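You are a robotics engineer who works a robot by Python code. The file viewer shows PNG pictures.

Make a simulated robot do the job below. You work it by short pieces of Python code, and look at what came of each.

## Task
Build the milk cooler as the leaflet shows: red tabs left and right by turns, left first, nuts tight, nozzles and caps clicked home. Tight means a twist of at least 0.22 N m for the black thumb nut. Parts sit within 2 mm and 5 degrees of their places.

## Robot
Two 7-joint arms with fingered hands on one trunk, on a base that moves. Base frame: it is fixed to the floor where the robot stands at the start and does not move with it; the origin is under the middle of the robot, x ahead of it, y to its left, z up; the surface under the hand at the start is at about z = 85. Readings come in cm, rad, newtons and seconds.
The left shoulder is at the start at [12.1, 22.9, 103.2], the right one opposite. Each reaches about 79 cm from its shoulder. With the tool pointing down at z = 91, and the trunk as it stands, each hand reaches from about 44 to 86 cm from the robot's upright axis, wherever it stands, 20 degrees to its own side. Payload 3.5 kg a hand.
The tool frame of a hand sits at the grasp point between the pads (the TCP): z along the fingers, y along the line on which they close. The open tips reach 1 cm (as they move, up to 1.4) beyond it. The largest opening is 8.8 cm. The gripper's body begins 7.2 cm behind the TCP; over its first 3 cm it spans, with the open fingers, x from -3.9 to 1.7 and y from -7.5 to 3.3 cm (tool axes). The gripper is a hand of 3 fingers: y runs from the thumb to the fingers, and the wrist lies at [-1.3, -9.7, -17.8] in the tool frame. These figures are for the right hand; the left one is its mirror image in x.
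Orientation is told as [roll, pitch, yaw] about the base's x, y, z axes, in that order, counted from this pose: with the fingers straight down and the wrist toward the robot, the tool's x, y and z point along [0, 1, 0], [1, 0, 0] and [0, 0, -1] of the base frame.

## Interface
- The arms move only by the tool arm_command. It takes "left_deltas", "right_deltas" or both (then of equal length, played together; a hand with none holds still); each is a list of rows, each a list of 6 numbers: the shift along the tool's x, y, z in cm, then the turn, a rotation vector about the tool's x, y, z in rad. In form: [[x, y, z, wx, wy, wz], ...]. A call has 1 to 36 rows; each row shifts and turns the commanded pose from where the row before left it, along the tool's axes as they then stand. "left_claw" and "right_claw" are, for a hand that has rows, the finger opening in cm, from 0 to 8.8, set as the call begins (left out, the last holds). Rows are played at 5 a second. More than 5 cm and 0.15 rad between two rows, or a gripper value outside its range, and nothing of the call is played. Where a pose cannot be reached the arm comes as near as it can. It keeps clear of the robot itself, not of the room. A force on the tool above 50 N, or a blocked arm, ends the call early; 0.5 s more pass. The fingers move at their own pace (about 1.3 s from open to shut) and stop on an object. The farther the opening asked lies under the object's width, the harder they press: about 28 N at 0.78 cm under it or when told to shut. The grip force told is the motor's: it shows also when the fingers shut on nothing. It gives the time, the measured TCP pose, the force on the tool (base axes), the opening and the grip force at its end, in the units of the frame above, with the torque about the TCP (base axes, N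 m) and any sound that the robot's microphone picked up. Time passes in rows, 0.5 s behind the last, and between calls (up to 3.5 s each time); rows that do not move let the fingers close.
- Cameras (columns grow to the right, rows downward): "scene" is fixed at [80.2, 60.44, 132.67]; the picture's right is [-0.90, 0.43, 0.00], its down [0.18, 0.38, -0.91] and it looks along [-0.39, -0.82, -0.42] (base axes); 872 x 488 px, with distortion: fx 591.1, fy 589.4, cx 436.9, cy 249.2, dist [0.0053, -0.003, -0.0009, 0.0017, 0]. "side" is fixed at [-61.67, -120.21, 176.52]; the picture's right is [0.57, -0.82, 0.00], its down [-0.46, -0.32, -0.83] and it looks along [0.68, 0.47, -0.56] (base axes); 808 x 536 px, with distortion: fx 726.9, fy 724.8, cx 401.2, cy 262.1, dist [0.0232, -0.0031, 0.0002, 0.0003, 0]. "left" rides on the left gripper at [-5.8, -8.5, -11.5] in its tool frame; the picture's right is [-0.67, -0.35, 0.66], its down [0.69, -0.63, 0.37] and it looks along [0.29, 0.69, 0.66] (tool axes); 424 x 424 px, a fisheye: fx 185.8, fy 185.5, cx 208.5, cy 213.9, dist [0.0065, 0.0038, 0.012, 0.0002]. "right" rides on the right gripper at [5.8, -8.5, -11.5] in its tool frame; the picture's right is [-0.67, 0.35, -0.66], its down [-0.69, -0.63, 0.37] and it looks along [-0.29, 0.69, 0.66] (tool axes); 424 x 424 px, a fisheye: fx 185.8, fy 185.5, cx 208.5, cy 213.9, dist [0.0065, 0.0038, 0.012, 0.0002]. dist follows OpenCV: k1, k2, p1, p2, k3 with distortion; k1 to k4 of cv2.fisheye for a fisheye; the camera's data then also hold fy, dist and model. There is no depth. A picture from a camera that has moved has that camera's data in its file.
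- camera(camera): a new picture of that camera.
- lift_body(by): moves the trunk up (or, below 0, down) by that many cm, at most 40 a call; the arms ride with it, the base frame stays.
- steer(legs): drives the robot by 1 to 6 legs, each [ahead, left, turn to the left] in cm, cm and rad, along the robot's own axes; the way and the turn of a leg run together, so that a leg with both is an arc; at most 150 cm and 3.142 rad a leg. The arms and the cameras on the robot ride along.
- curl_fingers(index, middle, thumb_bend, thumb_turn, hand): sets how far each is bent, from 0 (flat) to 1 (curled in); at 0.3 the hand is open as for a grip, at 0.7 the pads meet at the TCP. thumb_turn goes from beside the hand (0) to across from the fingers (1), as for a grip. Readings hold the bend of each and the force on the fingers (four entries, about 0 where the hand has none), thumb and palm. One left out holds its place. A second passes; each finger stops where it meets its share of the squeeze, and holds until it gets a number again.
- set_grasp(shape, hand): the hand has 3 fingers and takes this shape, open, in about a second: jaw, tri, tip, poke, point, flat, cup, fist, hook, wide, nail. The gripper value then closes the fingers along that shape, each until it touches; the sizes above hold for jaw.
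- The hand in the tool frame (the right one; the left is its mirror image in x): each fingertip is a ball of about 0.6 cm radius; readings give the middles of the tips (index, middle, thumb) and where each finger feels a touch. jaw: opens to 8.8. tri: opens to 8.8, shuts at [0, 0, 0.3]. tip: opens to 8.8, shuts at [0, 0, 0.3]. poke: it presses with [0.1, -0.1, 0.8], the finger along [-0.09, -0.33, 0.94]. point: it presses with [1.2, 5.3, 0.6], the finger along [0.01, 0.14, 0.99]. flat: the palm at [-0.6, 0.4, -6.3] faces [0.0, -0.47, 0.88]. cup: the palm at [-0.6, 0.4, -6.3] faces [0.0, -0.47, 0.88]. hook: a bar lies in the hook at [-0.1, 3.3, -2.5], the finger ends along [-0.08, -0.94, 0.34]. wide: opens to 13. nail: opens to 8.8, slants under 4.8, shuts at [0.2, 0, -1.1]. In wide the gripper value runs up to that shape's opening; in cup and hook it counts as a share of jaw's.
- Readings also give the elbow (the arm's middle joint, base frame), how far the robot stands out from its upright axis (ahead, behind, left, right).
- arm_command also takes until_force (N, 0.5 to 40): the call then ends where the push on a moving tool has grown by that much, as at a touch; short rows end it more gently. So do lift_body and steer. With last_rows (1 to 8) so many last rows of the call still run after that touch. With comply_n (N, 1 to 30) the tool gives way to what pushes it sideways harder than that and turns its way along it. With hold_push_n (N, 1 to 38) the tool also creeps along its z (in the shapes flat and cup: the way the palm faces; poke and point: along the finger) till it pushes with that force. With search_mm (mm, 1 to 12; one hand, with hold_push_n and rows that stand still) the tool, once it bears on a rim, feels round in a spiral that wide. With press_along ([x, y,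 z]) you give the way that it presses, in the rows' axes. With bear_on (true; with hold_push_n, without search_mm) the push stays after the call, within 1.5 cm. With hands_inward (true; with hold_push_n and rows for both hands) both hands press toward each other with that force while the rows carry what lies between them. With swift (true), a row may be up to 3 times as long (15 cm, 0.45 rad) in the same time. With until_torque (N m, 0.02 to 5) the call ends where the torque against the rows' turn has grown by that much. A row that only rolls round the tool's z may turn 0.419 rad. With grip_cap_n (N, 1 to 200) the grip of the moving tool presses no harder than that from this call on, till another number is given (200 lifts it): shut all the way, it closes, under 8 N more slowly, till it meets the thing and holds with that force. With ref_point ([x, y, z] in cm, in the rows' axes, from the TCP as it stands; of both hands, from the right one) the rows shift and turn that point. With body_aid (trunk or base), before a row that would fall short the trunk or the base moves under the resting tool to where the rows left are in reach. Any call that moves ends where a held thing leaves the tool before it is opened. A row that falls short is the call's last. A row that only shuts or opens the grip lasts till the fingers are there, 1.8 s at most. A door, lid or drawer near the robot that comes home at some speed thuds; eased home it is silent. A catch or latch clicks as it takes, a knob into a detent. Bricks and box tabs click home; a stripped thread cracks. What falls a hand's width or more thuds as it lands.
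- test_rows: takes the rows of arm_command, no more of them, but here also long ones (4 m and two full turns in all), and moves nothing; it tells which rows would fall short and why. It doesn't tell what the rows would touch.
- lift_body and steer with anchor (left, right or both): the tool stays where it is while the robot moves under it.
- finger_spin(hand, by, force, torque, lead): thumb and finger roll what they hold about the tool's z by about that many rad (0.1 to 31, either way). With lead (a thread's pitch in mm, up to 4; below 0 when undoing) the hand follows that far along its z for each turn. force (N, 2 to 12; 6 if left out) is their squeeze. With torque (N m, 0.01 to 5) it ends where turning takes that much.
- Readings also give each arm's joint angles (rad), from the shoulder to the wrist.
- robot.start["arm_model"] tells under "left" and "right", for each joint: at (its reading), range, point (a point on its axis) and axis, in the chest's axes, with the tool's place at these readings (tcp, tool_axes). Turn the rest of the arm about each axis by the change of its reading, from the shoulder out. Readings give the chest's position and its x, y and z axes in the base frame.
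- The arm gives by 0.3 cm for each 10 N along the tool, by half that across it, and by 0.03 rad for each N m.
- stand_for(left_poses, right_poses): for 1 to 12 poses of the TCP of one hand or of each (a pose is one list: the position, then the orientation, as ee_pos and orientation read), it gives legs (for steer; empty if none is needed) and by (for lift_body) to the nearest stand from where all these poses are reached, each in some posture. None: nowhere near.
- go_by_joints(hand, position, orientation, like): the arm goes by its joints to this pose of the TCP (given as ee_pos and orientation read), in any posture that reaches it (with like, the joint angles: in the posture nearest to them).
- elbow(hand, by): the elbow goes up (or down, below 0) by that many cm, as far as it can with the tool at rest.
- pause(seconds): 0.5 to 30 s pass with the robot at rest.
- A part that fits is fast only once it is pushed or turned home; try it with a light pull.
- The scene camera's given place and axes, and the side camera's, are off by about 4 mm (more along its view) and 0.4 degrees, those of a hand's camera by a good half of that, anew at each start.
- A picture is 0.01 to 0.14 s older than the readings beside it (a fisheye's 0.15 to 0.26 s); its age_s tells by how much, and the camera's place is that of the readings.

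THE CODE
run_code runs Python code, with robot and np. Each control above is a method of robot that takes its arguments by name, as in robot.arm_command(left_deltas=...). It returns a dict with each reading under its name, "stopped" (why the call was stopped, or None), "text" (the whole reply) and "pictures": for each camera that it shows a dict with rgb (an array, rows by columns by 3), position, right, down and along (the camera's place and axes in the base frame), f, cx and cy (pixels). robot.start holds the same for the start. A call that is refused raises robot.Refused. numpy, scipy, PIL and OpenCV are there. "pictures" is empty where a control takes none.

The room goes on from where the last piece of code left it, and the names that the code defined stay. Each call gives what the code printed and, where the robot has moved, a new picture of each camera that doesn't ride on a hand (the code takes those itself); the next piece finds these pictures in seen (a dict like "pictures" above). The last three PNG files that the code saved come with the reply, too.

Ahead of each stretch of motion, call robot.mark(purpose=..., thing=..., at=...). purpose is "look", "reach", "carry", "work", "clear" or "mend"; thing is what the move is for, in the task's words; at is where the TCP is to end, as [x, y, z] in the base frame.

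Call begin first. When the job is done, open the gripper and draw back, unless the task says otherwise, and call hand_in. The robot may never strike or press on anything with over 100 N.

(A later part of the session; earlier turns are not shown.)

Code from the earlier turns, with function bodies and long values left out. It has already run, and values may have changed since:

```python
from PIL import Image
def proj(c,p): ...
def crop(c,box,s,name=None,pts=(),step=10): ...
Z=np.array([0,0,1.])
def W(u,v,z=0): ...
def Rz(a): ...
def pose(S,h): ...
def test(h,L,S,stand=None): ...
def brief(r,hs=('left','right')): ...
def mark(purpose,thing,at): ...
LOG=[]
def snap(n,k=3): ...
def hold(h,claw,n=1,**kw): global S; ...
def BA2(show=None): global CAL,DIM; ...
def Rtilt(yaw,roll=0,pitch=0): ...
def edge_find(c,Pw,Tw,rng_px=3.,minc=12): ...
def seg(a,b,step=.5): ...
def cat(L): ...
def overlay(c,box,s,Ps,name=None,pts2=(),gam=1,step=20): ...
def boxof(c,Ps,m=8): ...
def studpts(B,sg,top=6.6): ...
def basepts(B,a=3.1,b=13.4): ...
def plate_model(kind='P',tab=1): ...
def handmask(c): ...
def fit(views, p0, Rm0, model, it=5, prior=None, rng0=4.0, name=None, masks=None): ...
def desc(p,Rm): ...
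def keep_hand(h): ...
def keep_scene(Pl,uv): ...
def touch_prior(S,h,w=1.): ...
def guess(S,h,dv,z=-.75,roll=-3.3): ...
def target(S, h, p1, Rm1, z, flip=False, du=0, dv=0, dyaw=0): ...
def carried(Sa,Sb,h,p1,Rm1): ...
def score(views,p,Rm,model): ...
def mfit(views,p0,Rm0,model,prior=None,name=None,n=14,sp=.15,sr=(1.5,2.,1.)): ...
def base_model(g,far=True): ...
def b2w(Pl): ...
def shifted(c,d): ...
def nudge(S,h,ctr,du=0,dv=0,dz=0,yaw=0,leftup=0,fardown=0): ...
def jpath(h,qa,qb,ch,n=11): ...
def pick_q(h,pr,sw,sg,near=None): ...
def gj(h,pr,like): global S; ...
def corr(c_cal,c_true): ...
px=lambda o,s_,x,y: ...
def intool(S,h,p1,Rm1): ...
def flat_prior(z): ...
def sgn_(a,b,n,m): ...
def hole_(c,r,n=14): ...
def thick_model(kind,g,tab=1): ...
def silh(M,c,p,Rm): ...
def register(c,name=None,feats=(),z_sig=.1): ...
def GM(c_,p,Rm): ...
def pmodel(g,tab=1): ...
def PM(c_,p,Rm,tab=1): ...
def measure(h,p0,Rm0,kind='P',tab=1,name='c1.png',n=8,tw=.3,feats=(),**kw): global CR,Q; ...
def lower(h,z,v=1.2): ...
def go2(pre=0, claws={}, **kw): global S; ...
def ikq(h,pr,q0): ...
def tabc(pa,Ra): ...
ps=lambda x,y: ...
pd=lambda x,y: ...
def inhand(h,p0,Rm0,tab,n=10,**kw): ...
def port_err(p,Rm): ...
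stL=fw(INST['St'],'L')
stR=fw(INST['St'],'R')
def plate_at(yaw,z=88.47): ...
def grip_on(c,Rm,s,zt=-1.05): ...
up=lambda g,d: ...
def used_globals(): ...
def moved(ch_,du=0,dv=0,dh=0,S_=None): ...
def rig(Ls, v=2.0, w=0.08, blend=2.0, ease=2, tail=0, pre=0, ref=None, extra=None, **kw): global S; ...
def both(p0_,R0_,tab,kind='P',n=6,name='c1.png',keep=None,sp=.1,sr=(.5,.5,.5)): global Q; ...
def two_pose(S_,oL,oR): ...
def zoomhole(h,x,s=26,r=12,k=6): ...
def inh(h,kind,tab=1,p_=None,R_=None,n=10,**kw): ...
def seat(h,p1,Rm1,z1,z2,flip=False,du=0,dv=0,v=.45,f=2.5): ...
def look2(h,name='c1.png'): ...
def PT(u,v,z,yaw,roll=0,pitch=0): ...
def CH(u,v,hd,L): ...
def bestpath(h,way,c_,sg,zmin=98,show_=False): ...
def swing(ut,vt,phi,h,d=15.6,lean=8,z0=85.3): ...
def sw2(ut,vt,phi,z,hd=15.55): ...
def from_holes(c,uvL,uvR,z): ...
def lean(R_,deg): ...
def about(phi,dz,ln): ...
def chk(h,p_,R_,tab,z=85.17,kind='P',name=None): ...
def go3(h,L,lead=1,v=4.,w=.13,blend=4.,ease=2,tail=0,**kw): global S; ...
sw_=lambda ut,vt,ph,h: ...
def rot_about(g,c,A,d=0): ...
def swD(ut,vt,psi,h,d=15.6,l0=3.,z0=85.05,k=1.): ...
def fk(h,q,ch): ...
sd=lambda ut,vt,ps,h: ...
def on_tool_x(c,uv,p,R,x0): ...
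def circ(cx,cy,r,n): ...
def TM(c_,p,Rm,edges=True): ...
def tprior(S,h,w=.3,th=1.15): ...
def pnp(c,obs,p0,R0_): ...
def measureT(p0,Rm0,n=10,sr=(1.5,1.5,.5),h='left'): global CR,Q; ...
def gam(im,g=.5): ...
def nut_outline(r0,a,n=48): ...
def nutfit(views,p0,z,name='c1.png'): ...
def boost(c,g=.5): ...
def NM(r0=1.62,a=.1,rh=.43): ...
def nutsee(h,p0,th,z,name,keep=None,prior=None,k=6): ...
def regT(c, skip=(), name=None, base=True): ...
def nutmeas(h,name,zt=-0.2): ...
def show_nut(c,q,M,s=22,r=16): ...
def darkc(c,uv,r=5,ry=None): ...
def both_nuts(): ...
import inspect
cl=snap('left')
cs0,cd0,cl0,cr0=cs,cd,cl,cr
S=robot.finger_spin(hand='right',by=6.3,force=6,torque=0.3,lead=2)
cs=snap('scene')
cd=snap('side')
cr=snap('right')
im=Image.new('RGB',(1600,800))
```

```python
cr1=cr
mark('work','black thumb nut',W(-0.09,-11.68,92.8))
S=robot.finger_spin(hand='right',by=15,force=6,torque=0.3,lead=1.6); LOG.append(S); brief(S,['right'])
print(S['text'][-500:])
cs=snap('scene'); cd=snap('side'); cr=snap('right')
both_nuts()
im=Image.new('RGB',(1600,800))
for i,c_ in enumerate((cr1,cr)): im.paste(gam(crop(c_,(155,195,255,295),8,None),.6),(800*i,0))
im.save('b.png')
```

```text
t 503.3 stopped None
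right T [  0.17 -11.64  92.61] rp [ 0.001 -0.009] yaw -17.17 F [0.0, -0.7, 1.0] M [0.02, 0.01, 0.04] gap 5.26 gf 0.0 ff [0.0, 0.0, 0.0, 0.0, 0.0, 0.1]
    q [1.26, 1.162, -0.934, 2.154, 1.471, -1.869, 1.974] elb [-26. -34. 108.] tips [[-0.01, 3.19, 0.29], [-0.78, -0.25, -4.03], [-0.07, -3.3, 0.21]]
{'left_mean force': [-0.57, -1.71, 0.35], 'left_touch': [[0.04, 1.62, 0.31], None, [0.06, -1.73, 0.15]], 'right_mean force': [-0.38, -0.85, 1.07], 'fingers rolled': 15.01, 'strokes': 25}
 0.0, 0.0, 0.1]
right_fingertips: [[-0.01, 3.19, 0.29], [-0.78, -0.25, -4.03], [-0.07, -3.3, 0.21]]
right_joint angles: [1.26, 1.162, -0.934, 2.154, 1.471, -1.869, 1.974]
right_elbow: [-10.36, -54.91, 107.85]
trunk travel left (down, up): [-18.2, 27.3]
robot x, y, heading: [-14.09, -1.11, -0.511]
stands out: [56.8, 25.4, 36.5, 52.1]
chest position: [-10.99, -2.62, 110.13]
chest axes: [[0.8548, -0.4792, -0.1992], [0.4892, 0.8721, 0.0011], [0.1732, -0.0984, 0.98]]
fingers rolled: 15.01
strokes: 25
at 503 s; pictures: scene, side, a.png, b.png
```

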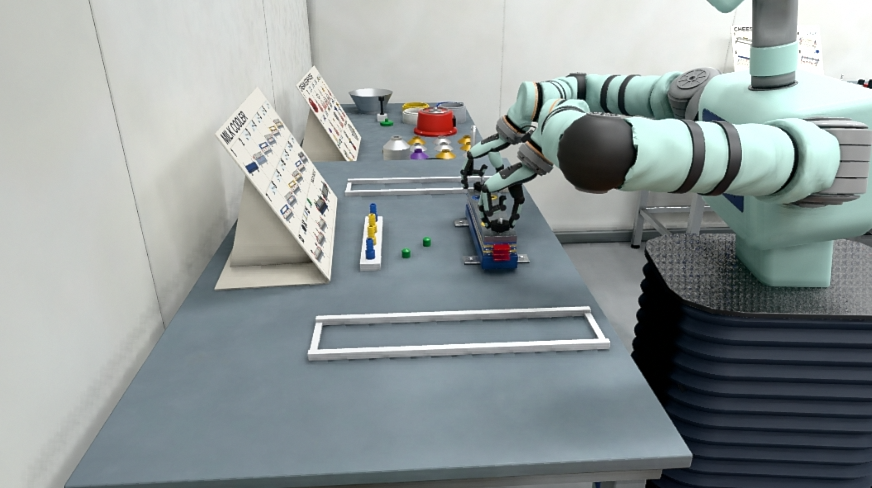

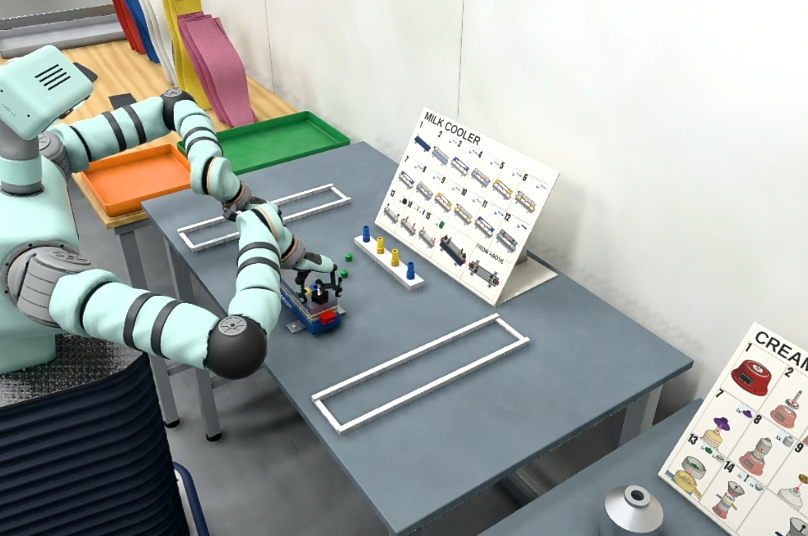

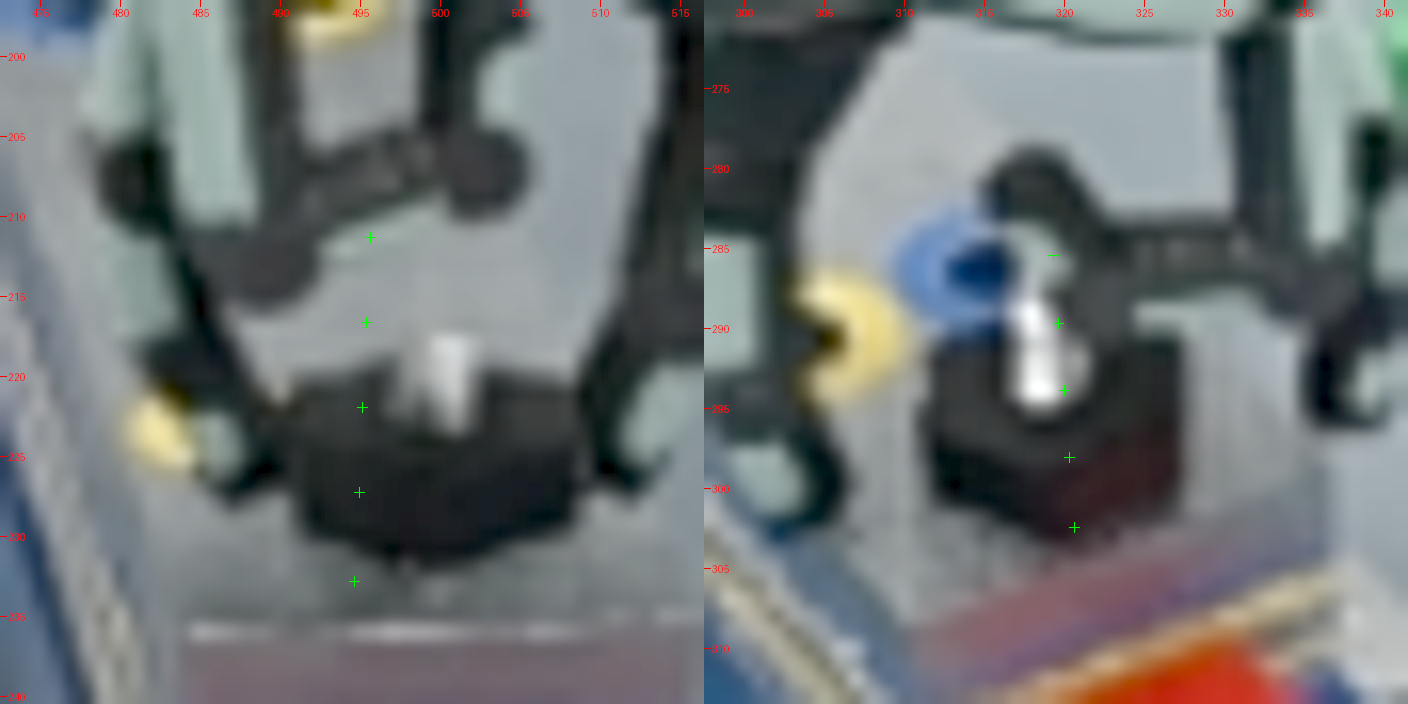

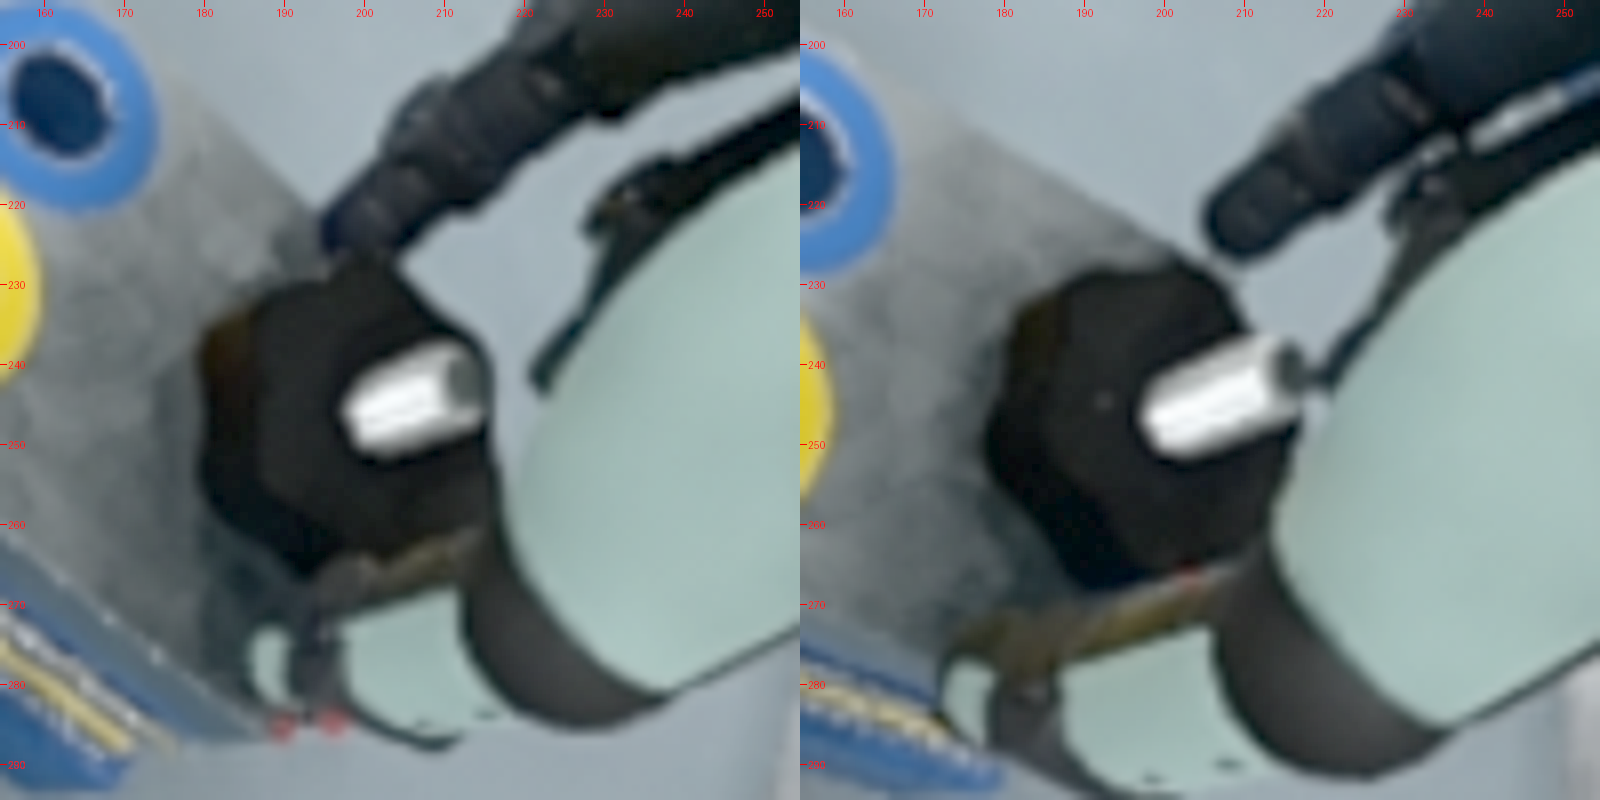

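```python
print(S['text'])
cr_=regT(cr,name=None)
im=Image.new('RGB',(1600,800))
pts=[np.array([stR[0],stR[1],z_]) for z_ in (94.65,94.0,93.5,93.0,92.5,92.0,91.58)]
im.paste(gam(crop(cr_,(165,210,235,280),800/70,None,pts=pts),.5),(0,0))
cr0_=regT(cr0,name=None)
im.paste(gam(crop(cr0_,(165,210,235,280),800/70,None,pts=pts),.5),(800,0))
im.save('b.png')
```

```text
time_s: 503.3
left_ee_pos: [29.94, -22.48, 93.25]
left_orientation: [0.006, -0.001, -0.372]
left_force: [-0.7, -1.9, -0.3]
left_mean force: [-0.57, -1.71, 0.35]
left_moment: [-0.01, 0.01, -0.03]
left_finger_gap: 2.82
left_gripper_force: 11.7
left_shape: tip
left_bend: [0.58, 1.0, 0.56, 1.0]
left_finger forces: [10.3, 0.0, 0.1, 0.1, 10.7, 0.0]
left_fingertips: [[-0.06, 1.99, 0.29], [0.75, -0.27, -4.93], [-0.05, -2.14, 0.16]]
left_touch: [[0.04, 1.62, 0.31], -, [0.06, -1.73, 0.15]]
left_joint angles: [1.758, 0.728, -1.367, 2.028, 1.66, -1.991, 2.48]
left_elbow: [34.69, 7.52, 114.23]
right_ee_pos: [21.9, -43.44, 92.61]
right_orientation: [0.001, -0.009, -0.668]
right_force: [0.0, -0.7, 1.0]
right_mean force: [-0.38, -0.85, 1.07]
right_moment: [0.02, 0.01, 0.04]
right_finger_gap: 5.26
right_gripper_force: 0.0
right_shape: tip
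right_bend: [0.46, 0.93, 0.46, 1.0]
right_finger forces: [0.0, 0.0, 0.0, 0.0, 0.0, 0.1]
right_fingertips: [[-0.01, 3.19, 0.29], [-0.78, -0.25, -4.03], [-0.07, -3.3, 0.21]]
right_joint angles: [1.26, 1.162, -0.934, 2.154, 1.471, -1.869, 1.974]
right_elbow: [-10.36, -54.91, 107.85]
trunk travel left (down, up): [-18.2, 27.3]
robot x, y, heading: [-14.09, -1.11, -0.511]
stands out: [56.8, 25.4, 36.5, 52.1]
chest position: [-10.99, -2.62, 110.13]
chest axes: [[0.8548, -0.4792, -0.1992], [0.4892, 0.8721, 0.0011], [0.1732, -0.0984, 0.98]]
fingers rolled: 15.01
strokes: 25
camera shift u,v,z 0.012 0.007 0.001 rot mrad [-1.6  2.2  0. ] 98
camera shift u,v,z 0.203 -0.038 0.068 rot mrad [-1.5 -1.3  0.1] 159
at 503 s; pictures: b.png
```

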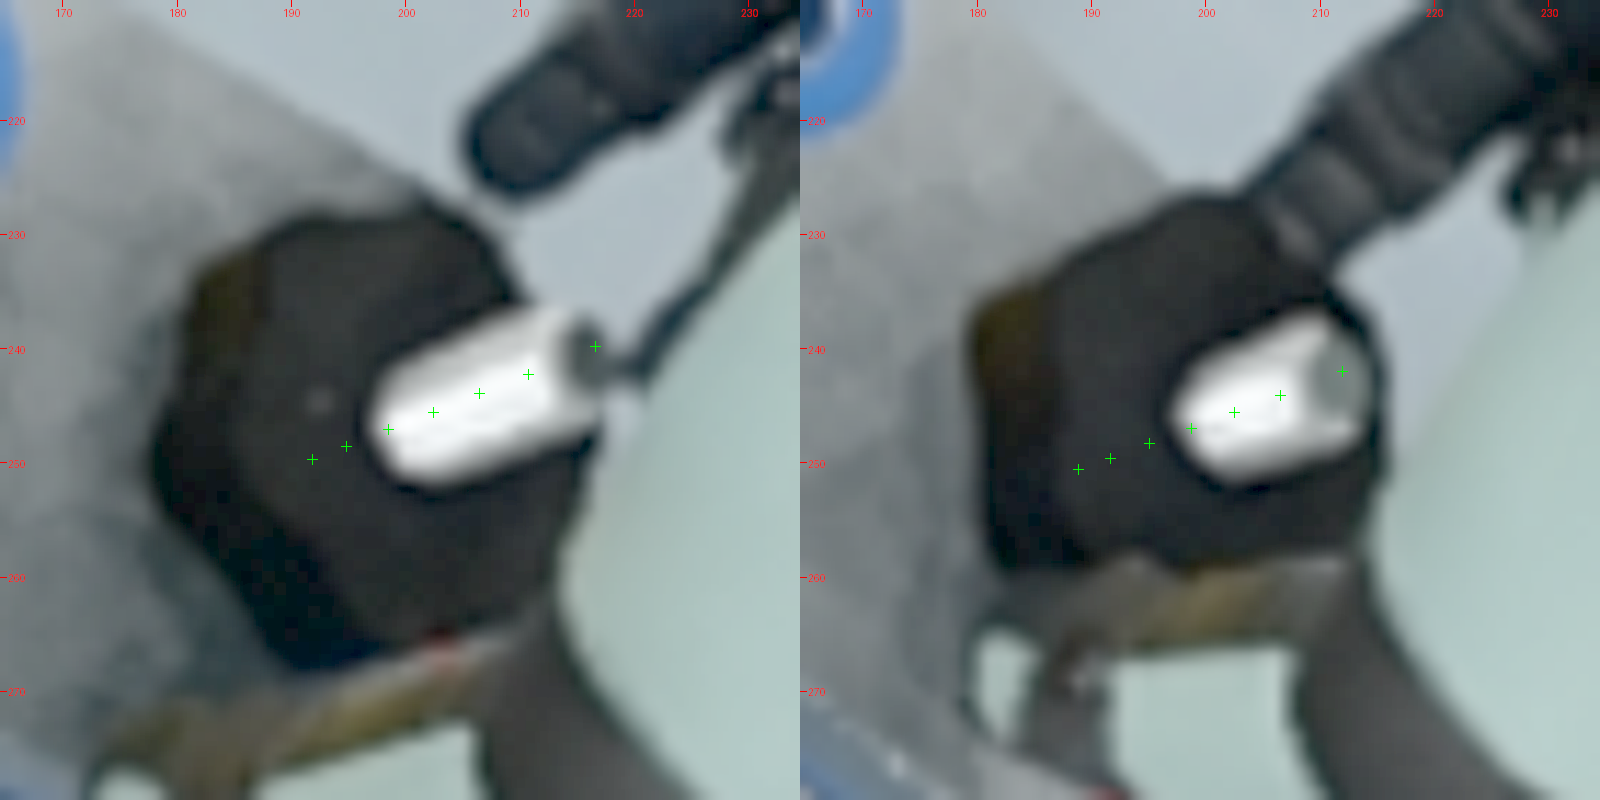

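```python
cl=snap('left'); cl_=regT(cl)
p,R=pose(S,'left'); dd=cl_['position']-cl['position']
print('stud in tool (reading)',(R.T@(stL-p)).round(2),' registered',(R.T@(stL-p-dd)).round(2))
cl0_=regT(cl0); S409=[s for s in LOG if s['time_s']==409.0][-1]; p0_,R0_=pose(S409,'left'); print((R0_.T@(stL-p0_-(cl0_['position']-cl0['position']))).round(2))
pts=[np.array([stL[0],stL[1],z_]) for z_ in (94.65,94.0,93.5,93.0,92.5,92.0,91.58)]
gam(crop(cl_,(180,210,250,280),800/70,None,pts=pts),.5).save('b.png')
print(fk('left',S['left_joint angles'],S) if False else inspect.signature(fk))
p,R=pose(S,'right'); print('right',(R.T@(stR-p-(cr_['position']-cr['position']))).round(2))
```

```text
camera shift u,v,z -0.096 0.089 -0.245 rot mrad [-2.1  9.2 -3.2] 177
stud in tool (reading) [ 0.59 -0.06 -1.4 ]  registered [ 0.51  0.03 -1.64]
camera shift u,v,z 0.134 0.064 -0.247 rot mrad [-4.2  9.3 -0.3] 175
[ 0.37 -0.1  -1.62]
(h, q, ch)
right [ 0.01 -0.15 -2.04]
at 503 s; pictures: b.png
```

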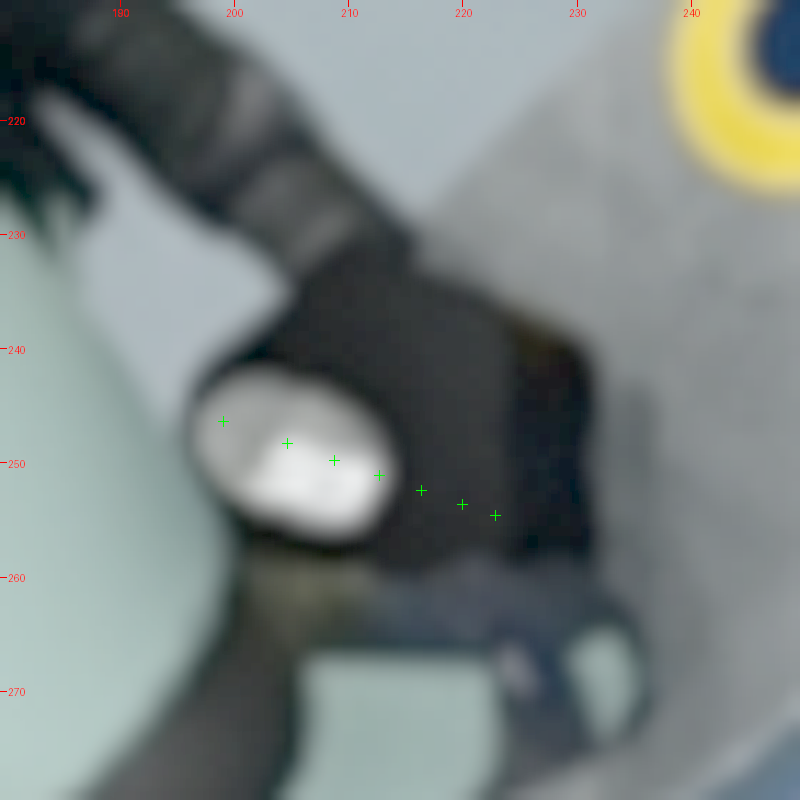

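```python
mark('work','black thumb nut',W(0.07,11.38,92.8))
S=robot.arm_command(left_deltas=[[0.]*6,[0.]*6,[0.19,0,0,0,0,0],[0.19,0,0,0,0,0]],left_claw=3.5,grip_cap_n=200); LOG.append(S); brief(S,['left'])
if not S['stopped']:
    S=robot.finger_spin(hand='left',by=17,force=6,torque=0.3,lead=2); LOG.append(S); brief(S,['left'])
    print(S['text'][-400:])
cl1=cl
cs=snap('scene'); cd=snap('side'); cl=snap('left')
both_nuts()
cl_=regT(cl)
gam(crop(cl_,(180,210,250,280),800/70,None,pts=pts),.5).save('b.png')
```

```text
t 505.0 stopped None
left T [ 0.04 11.36 93.31] rp [0.006 0.001] yaw -0.21 F [-0.5, -0.1, 0.4] M [0.04, 0.01, 0.01] gap 3.58 gf 0.0 ff [0.0, 0.1, 0.1, 0.0, 0.3, 0.0]
    q [1.754, 0.742, -1.365, 2.04, 1.658, -1.988, 2.475] elb [ -6.  41. 115.] tips [[0.01, 2.33, 0.34], [0.74, -0.35, -3.99], [-0.11, -2.45, 0.21]]
{'left_touch': [None, None, [-0.05, -1.86, 0.28]], "left joints allow a turn about the tool's z of": [2.793, -1.047]}
t 566.3 stopped None
left T [ 0.03 11.22 92.82] rp [0.006 0.001] yaw -0.21 F [0.4, -0.3, -0.4] M [-0.01, 0.0, 0.03] gap 3.93 gf 0.0 ff [0.1, 0.0, 0.0, 0.0, 0.1, 0.0]
    q [1.744, 0.737, -1.372, 2.039, 1.642, -1.984, 2.478] elb [ -6.  41. 114.] tips [[0.04, 2.47, 0.28], [0.72, -0.23, -3.91], [-0.09, -2.72, 0.23]]
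{'left_mean force': [-0.47, -0.14, 0.09], 'right_mean force': [0.01, -0.06, 0.12], 'fingers rolled': 16.965, 'strokes': 30}
right_joint angles: [1.26, 1.161, -0.934, 2.154, 1.471, -1.869, 1.974]
right_elbow: [-9.93, -55.05, 108.05]
trunk travel left (down, up): [-18.2, 27.3]
robot x, y, heading: [-14.09, -1.11, -0.511]
stands out: [56.8, 25.4, 37.0, 52.1]
chest position: [-10.97, -2.59, 110.13]
chest axes: [[0.8548, -0.4793, -0.1992], [0.4892, 0.8722, 0.0008], [0.1734, -0.0981, 0.98]]
fingers rolled: 16.965
strokes: 30
camera shift u,v,z 0.056 0.27 -0.071 rot mrad [-1.2 12.  -0.4] 168
at 566 s; pictures: scene, side, a.png, b.png
```

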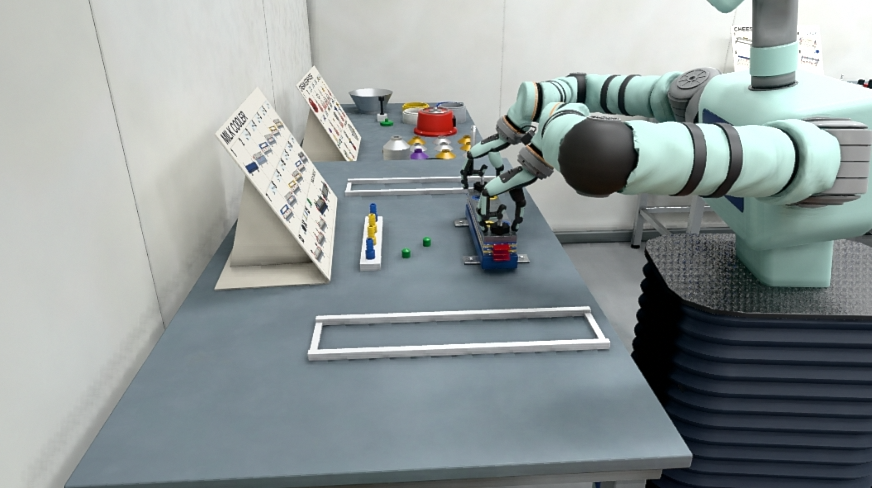

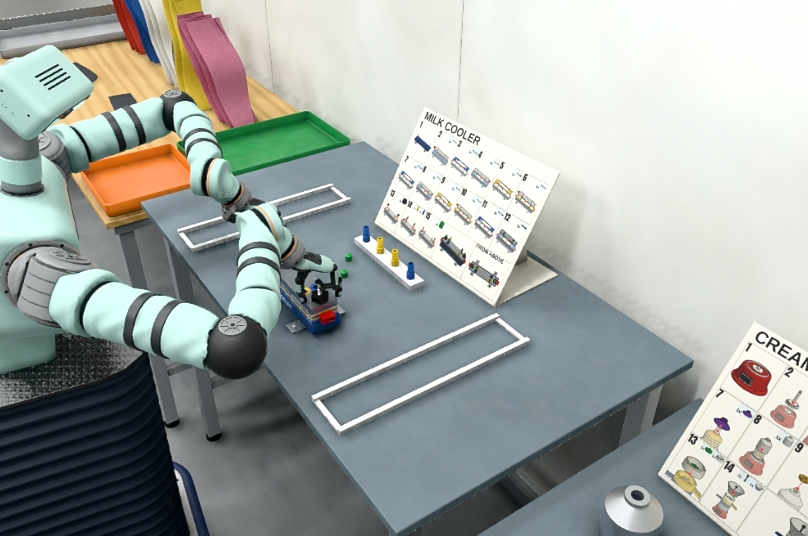

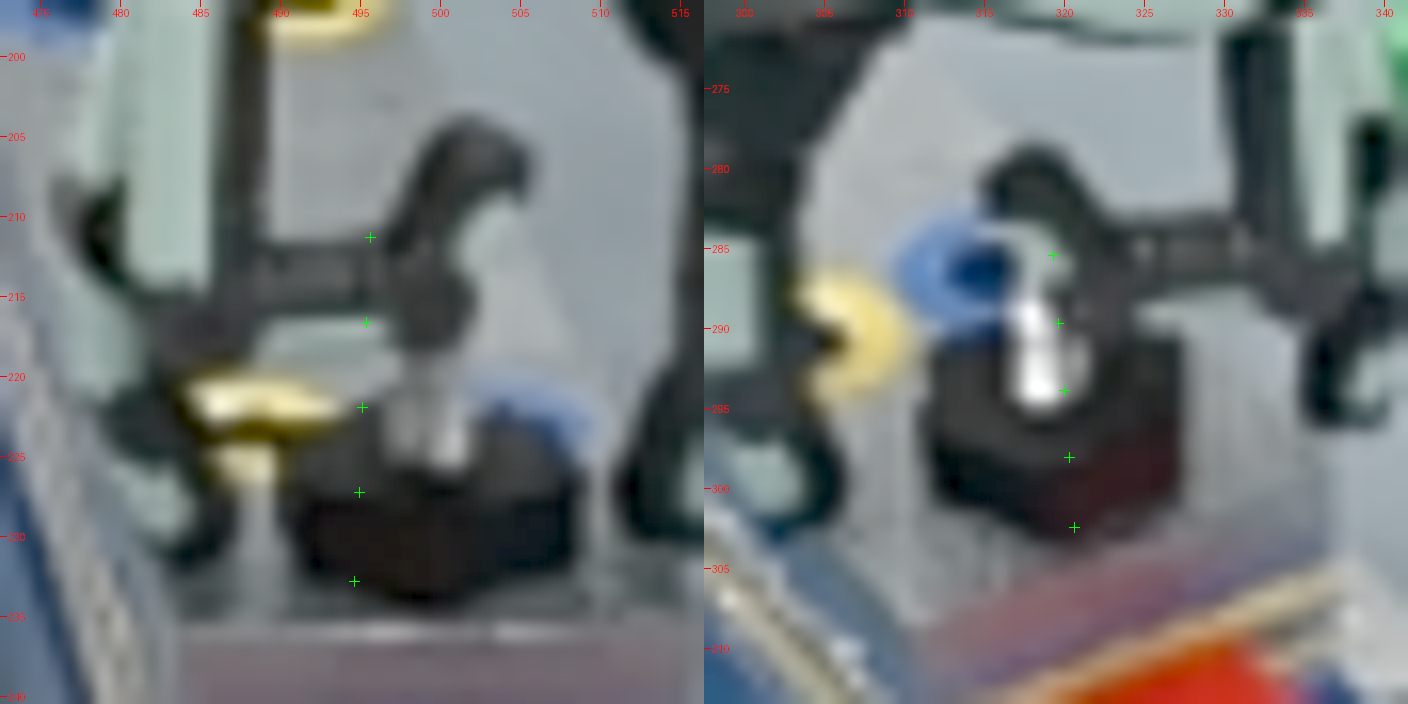

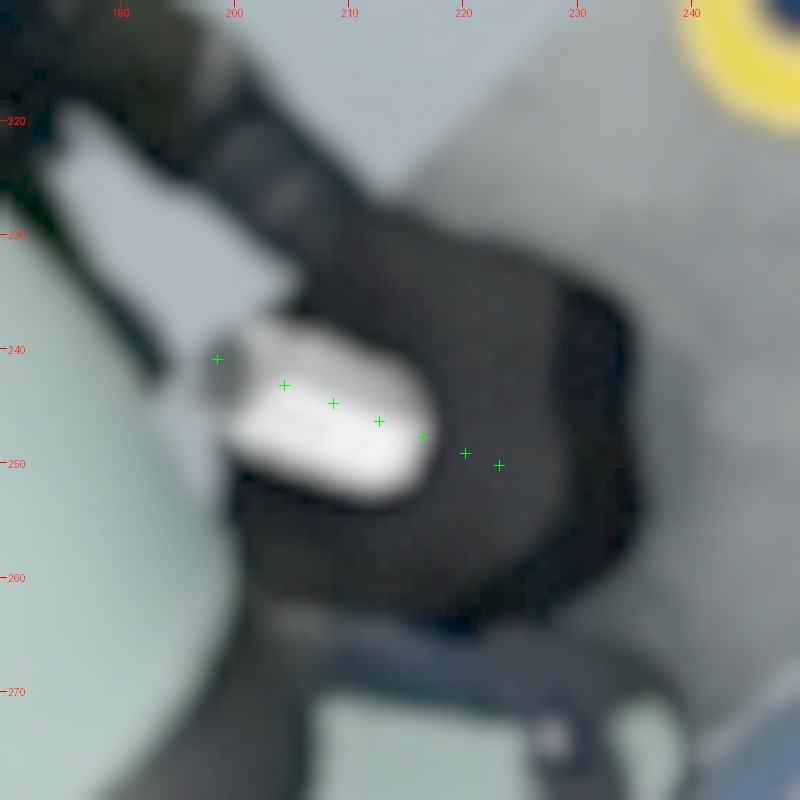

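```python
mark('work','black thumb nut',S['left_ee_pos'])
hold('left',2.0,1)
M0=np.array(S['left_moment'])
rows=[[0,0,0.002,0,0,0.07]]*24
print(robot.test_rows(left_deltas=rows)['text'][:300])
S=robot.arm_command(left_deltas=rows,until_torque=0.3); LOG.append(S); brief(S,['left'])
cl1=cl; cl=snap('left'); cl_=regT(cl)
gam(crop(cl_,(180,210,250,280),800/70,None,pts=pts),.5).save('b.png')
```

```text
t 567.4 stopped None
left T [-0.03 11.13 92.83] rp [0.006 0.001] yaw -0.21 F [-0.8, -1.1, 0.5] M [-0.02, 0.0, -0.06] gap 2.62 gf 11.4 ff [15.4, 0.0, 0.0, 0.0, 15.7, 0.0]
    q [1.744, 0.737, -1.372, 2.039, 1.642, -1.984, 2.478] elb [ -6.  41. 114.] tips [[-0.03, 2.0, 0.29], [0.74, -0.39, -4.55], [-0.11, -2.14, 0.19]]
{'left_mean force': [-0.75, -0.56, 0.06], 'left_touch': [[0.09, 1.76, 0.28], None, [-0.01, -1.84, 0.23]], 'right_mean force': [0.11, 0.36, -0.05], "left joints allow a turn about the tool's z of": [2.793, -1.047]}
every row is in reach
left fingertips at the last pose, as now bent (base frame): [[29.1, -23.8, 92.4], [30.8, -22.1, 97.2], [30.9, -20.2, 92.5]]
t 572.7 stopped None
left T [-0.02 11.26 92.72] rp [ 0.002 -0.002] yaw -96.41 F [-0.9, 2.4, 0.9] M [0.03, 0.03, 0.06] gap 2.66 gf 21.3 ff [16.2, 0.0, 0.0, 0.0, 18.5, 0.0]
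    q [1.388, 0.852, -0.97, 1.778, 2.058, -1.34, -0.028] elb [ -8.  48. 106.] tips [[-0.2, 1.99, 0.35], [0.68, -0.18, -4.94], [-0.11, -2.14, 0.19]]
{'left_touch': [[-0.16, 1.64, 0.33], None, [-0.16, -1.69, 0.17]], "left joints allow a turn about the tool's z of": [1.222, -2.793]}
camera shift u,v,z -0.183 0.147 -0.125 rot mrad [-9.1  0.  -6. ] 170
at 573 s; pictures: scene, side, b.png
```

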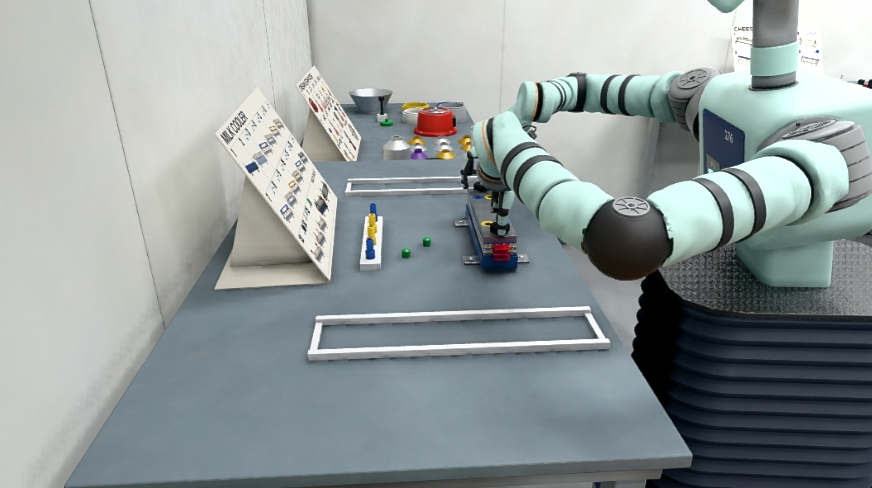

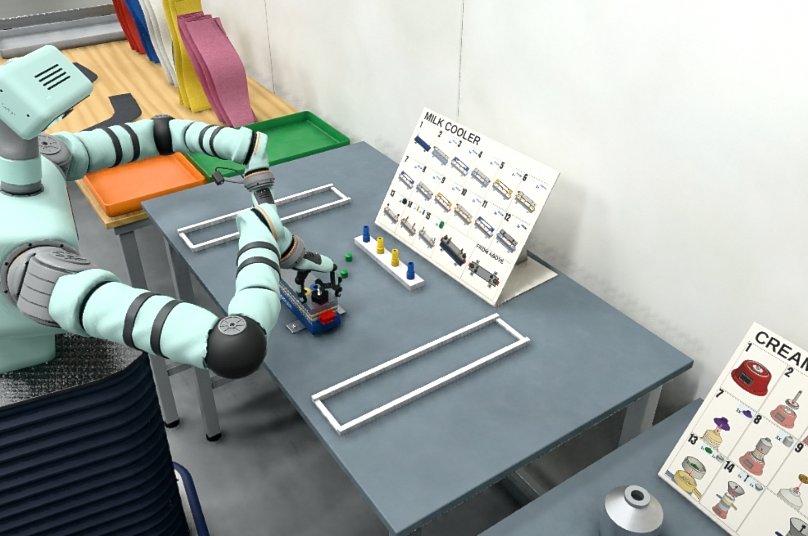

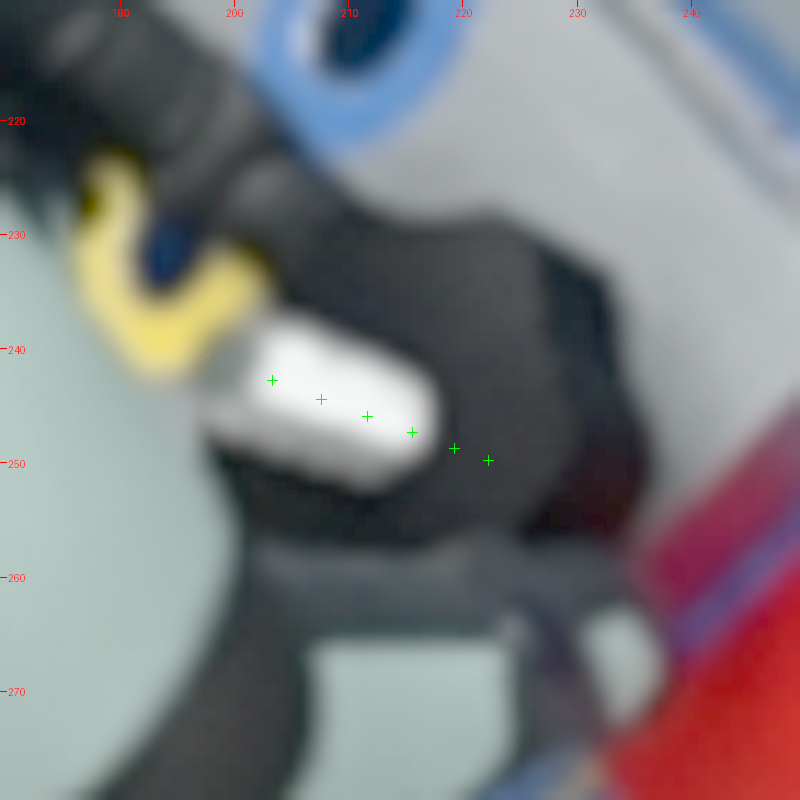

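```python
mark('work','black thumb nut',S['left_ee_pos'])
S=robot.finger_spin(hand='left',by=8,force=12,torque=0.3,lead=0.8); LOG.append(S); brief(S,['left'])
print(S['text'][-400:])
cl1=cl; cl=snap('left'); cl_=regT(cl)
gam(crop(cl_,(180,210,250,280),800/70,None,pts=pts),.5).save('b.png')
```

```text
t 602.1 stopped the twist at the wrist rose to the torque asked for
left T [ 0.16 11.22 92.45] rp [-0.012 -0.009] yaw -153.19 F [-0.5, 1.3, 1.4] M [0.01, -0.01, 0.0] gap 3.67 gf 0.0 ff [1.1, 0.0, 0.1, 0.0, 0.6, 0.1]
    q [1.527, 0.579, -1.018, 1.274, 2.737, -2.086, -0.768] elb [ -6.  38. 107.] tips [[0.13, 2.35, 0.25], [0.68, -0.18, -4.94], [-0.39, -2.58, 0.23]]
{'left_mean force': [-0.32, 0.09, 2.03], 'left_touch': [[-0.05, 2.75, 0.95], None, [-0.1, -2.73, 0.92]], 'right_mean force': [0.27, 0.02, -0.11], 'fingers rolled': 2.653, 'strokes': 7}
, 1.976]
right_elbow: [-10.36, -54.85, 107.99]
trunk travel left (down, up): [-18.2, 27.3]
robot x, y, heading: [-14.09, -1.11, -0.511]
stands out: [62.6, 25.4, 36.3, 52.1]
chest position: [-10.94, -2.61, 110.24]
chest axes: [[0.8547, -0.4793, -0.1994], [0.4892, 0.8722, 0.0007], [0.1736, -0.0981, 0.9799]]
fingers rolled: 2.653
strokes: 7
stopped: the twist at the wrist rose to the torque asked for
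camera shift u,v,z -0.001 0.163 -0.223 rot mrad [-1.4 -2.4 -3.5] 58
at 602 s; pictures: scene, side, b.png
```

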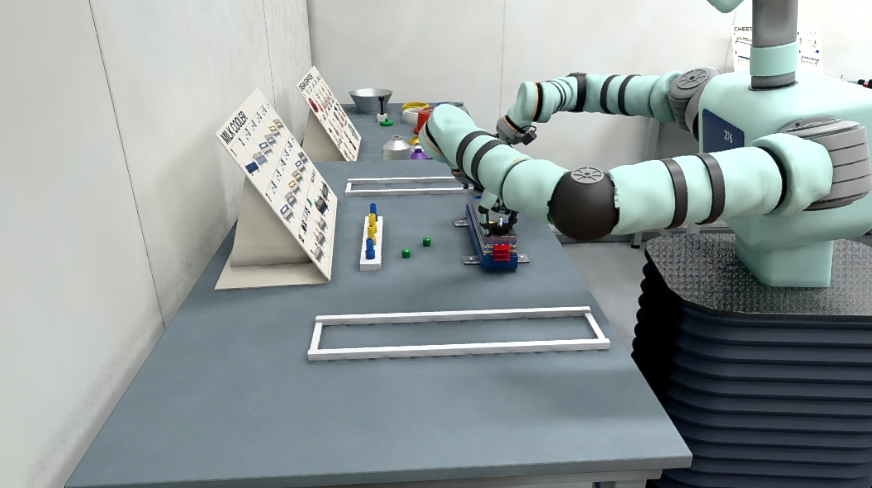

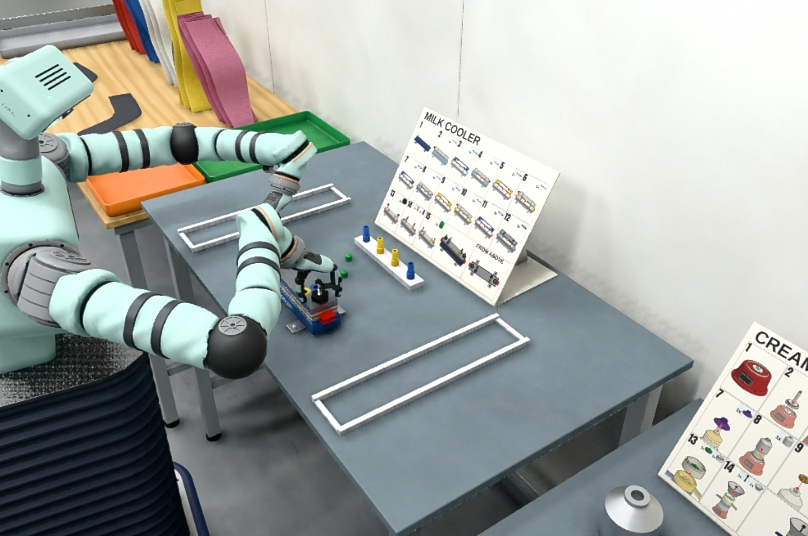

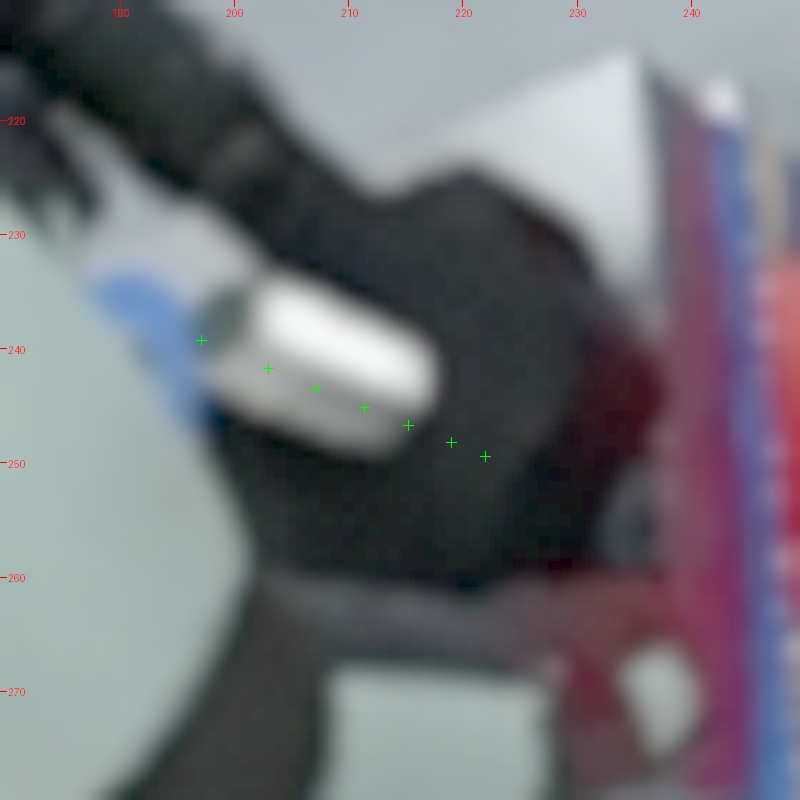

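```python
mark('work','black thumb nut',S['right_ee_pos'])
hold('right',1.8,2,grip_cap_n=200)
rows=[[0,0,0,0,0,0.045]]*15
print(robot.test_rows(right_deltas=rows)['text'][:300])
cr1=snap('right')
S=robot.arm_command(right_deltas=rows,until_torque=0.3); LOG.append(S); brief(S,['right'])
cr=snap('right')
im=Image.new('RGB',(1600,800))
for i,c_ in enumerate((cr1,cr)): im.paste(gam(crop(c_,(165,210,235,280),800/70,None),.5),(800*i,0))
im.save('b.png')
```

```text
t 603.6 stopped None
right T [  0.16 -11.66  92.68] rp [ 0.001 -0.009] yaw -17.17 F [-0.2, 1.1, 2.9] M [0.04, 0.02, 0.0] gap 2.8 gf 13.1 ff [9.8, 0.0, 0.1, 0.1, 12.0, 0.0]
    q [1.26, 1.162, -0.934, 2.154, 1.475, -1.869, 1.974] elb [-25. -34. 108.] tips [[0.01, 1.76, 0.31], [-0.81, -0.32, -4.43], [-0.07, -2.3, 0.2]]
{'left_mean force': [-0.12, 0.15, 1.34], 'left_touch': [None, None, [-0.07, -2.59, 0.93]], 'right_mean force': [-0.32, 0.44, 1.49], 'right_touch': [[-0.01, 1.51, 0.27], None, [0.05, -1.99, 0.4]], "right joints allow a turn about the tool's z of": [0.698, -2.443]}
every row is in reach
right fingertips at the last pose, as now bent (base frame): [[22.2, -45.3, 92.2], [20.9, -43.4, 96.9], [21.3, -41.3, 92.3]]
t 607.0 stopped stopped in row 9 (right hand): the torque grew by the amount asked; the commanded pose is now the measured one
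right T [  0.12 -11.67  92.62] rp [ 0.007 -0.009] yaw -37.8 F [-2.2, -1.6, -0.7] M [-0.01, -0.02, 0.31] gap 2.39 gf 17.1 ff [17.5, 0.1, 0.0, 0.0, 19.7, 0.0]
    q [1.419, 1.094, -1.098, 2.108, 1.667, -2.169, 2.525] elb [-22. -32. 110.] tips [[0.01, 1.76, 0.31], [-0.73, -0.19, -4.93], [0.13, -2.18, 0.13]]
{'left_touch': [[-0.13, 2.76, 0.93], None, None], 'right_touch': [[0.04, 1.68, 0.27], None, [0.1, -1.93, 0.27]], "right joints allow a turn about the tool's z of": [0.349, -2.793], 'stopped in row 9 (right hand)': 'the torque grew by the amount asked; the commanded pose is now the measured one'}
at 607 s; pictures: scene, side, b.png
```

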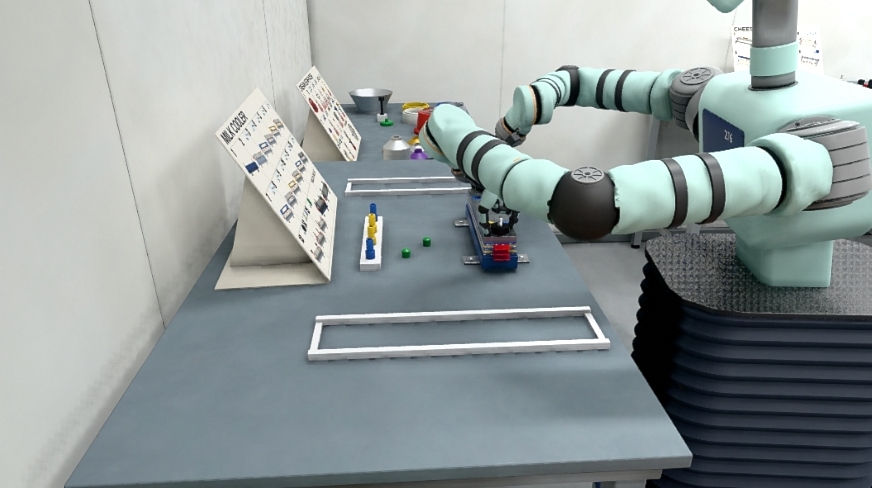

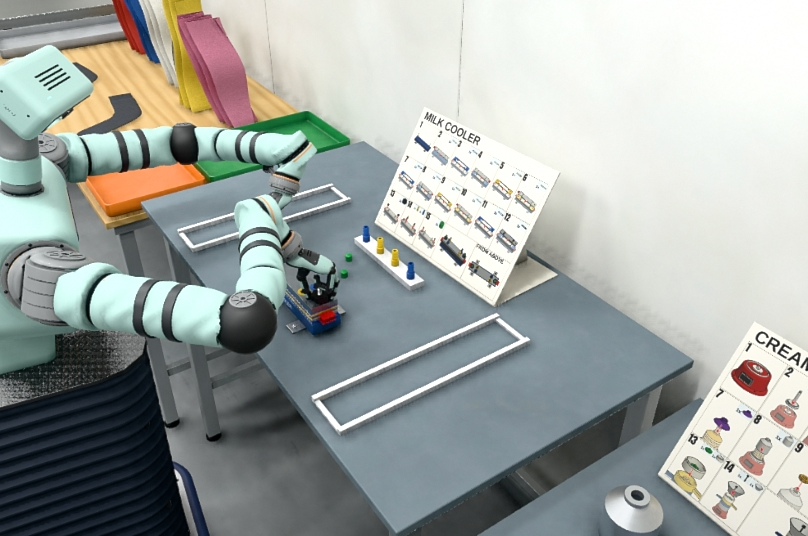

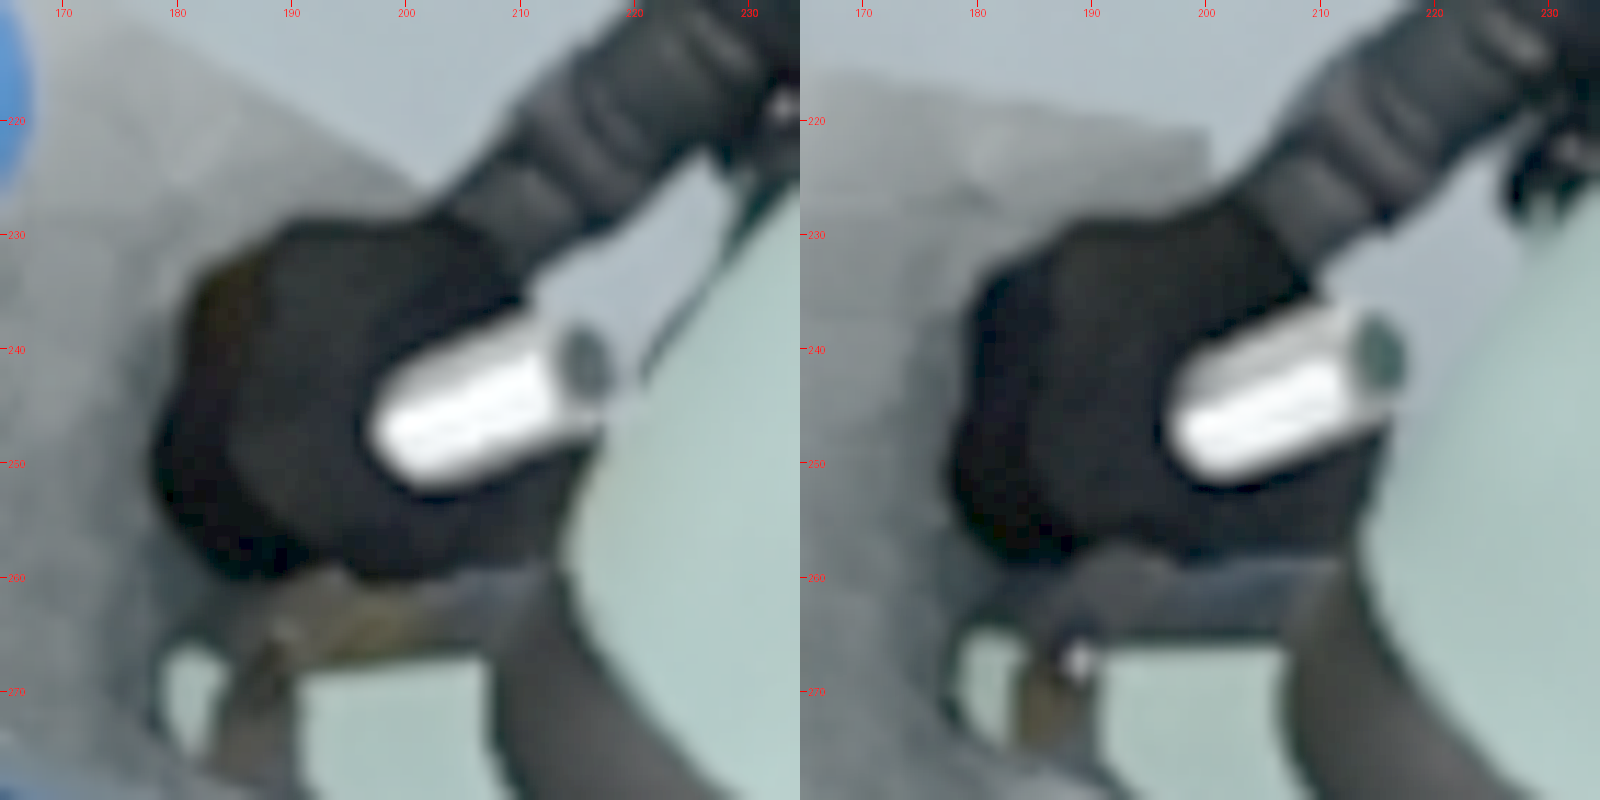

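```python
NZ=[W(23.04,8.92,90),W(23.06,2.96,90),W(23.0,-3.07,90),W(23.0,-9.03,90)]
cs=snap('scene',6); cd=snap('side',6); cr=snap('right',6)
im=Image.new('RGB',(1800,700))
for i,c_ in enumerate((cs,cd,cr0)):
    uv=np.array([proj(c_,n) for n in NZ]+[proj(c_,n-5*Z) for n in NZ]); m=(uv.min(0)+uv.max(0))/2; r=int((uv.max(0)-uv.min(0)).max()/2+8)
    a=gam(crop(c_,(int(m[0])-r,int(m[1])-r,int(m[0])+r,int(m[1])+r),600/(2*r),None,pts=NZ),.9); im.paste(a,(600*i,0))
im.save('a.png')
for h,n,y in (('left',NZ[0],-30),('right',NZ[2],30),('left',NZ[1],-30),('right',NZ[3],30)):
    p,R=pose(S,h)
    L=[(p+5*Z,R),(p+5*Z,Rtilt(np.sign(y)*60,0,0)),(n+5*Z,Rtilt(y,0,0)),(n-1*Z,Rtilt(y,0,0))]
    print(h,test(h,L,S)['text'][:400])
```

```text
left every row is in reach
left fingertips at the last pose, as now bent (base frame): [[52.2, -34.4, 88.9], [51.0, -31.8, 93.9], [48.9, -30.7, 89.0]]
right every row is in reach
right fingertips at the last pose, as now bent (base frame): [[48.0, -43.6, 88.7], [46.1, -44.6, 93.9], [44.1, -44.1, 88.8]]
left every row is in reach
left fingertips at the last pose, as now bent (base frame): [[50.1, -40.0, 88.9], [48.9, -37.3, 93.9], [46.7, -36.3, 89.0]]
right every row is in reach
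right fingertips at the last pose, as now bent (base frame): [[45.9, -49.2, 88.7], [44.0, -50.2, 93.9], [41.9, -49.7, 88.8]]
at 607 s; pictures: scene, side, a.png
```

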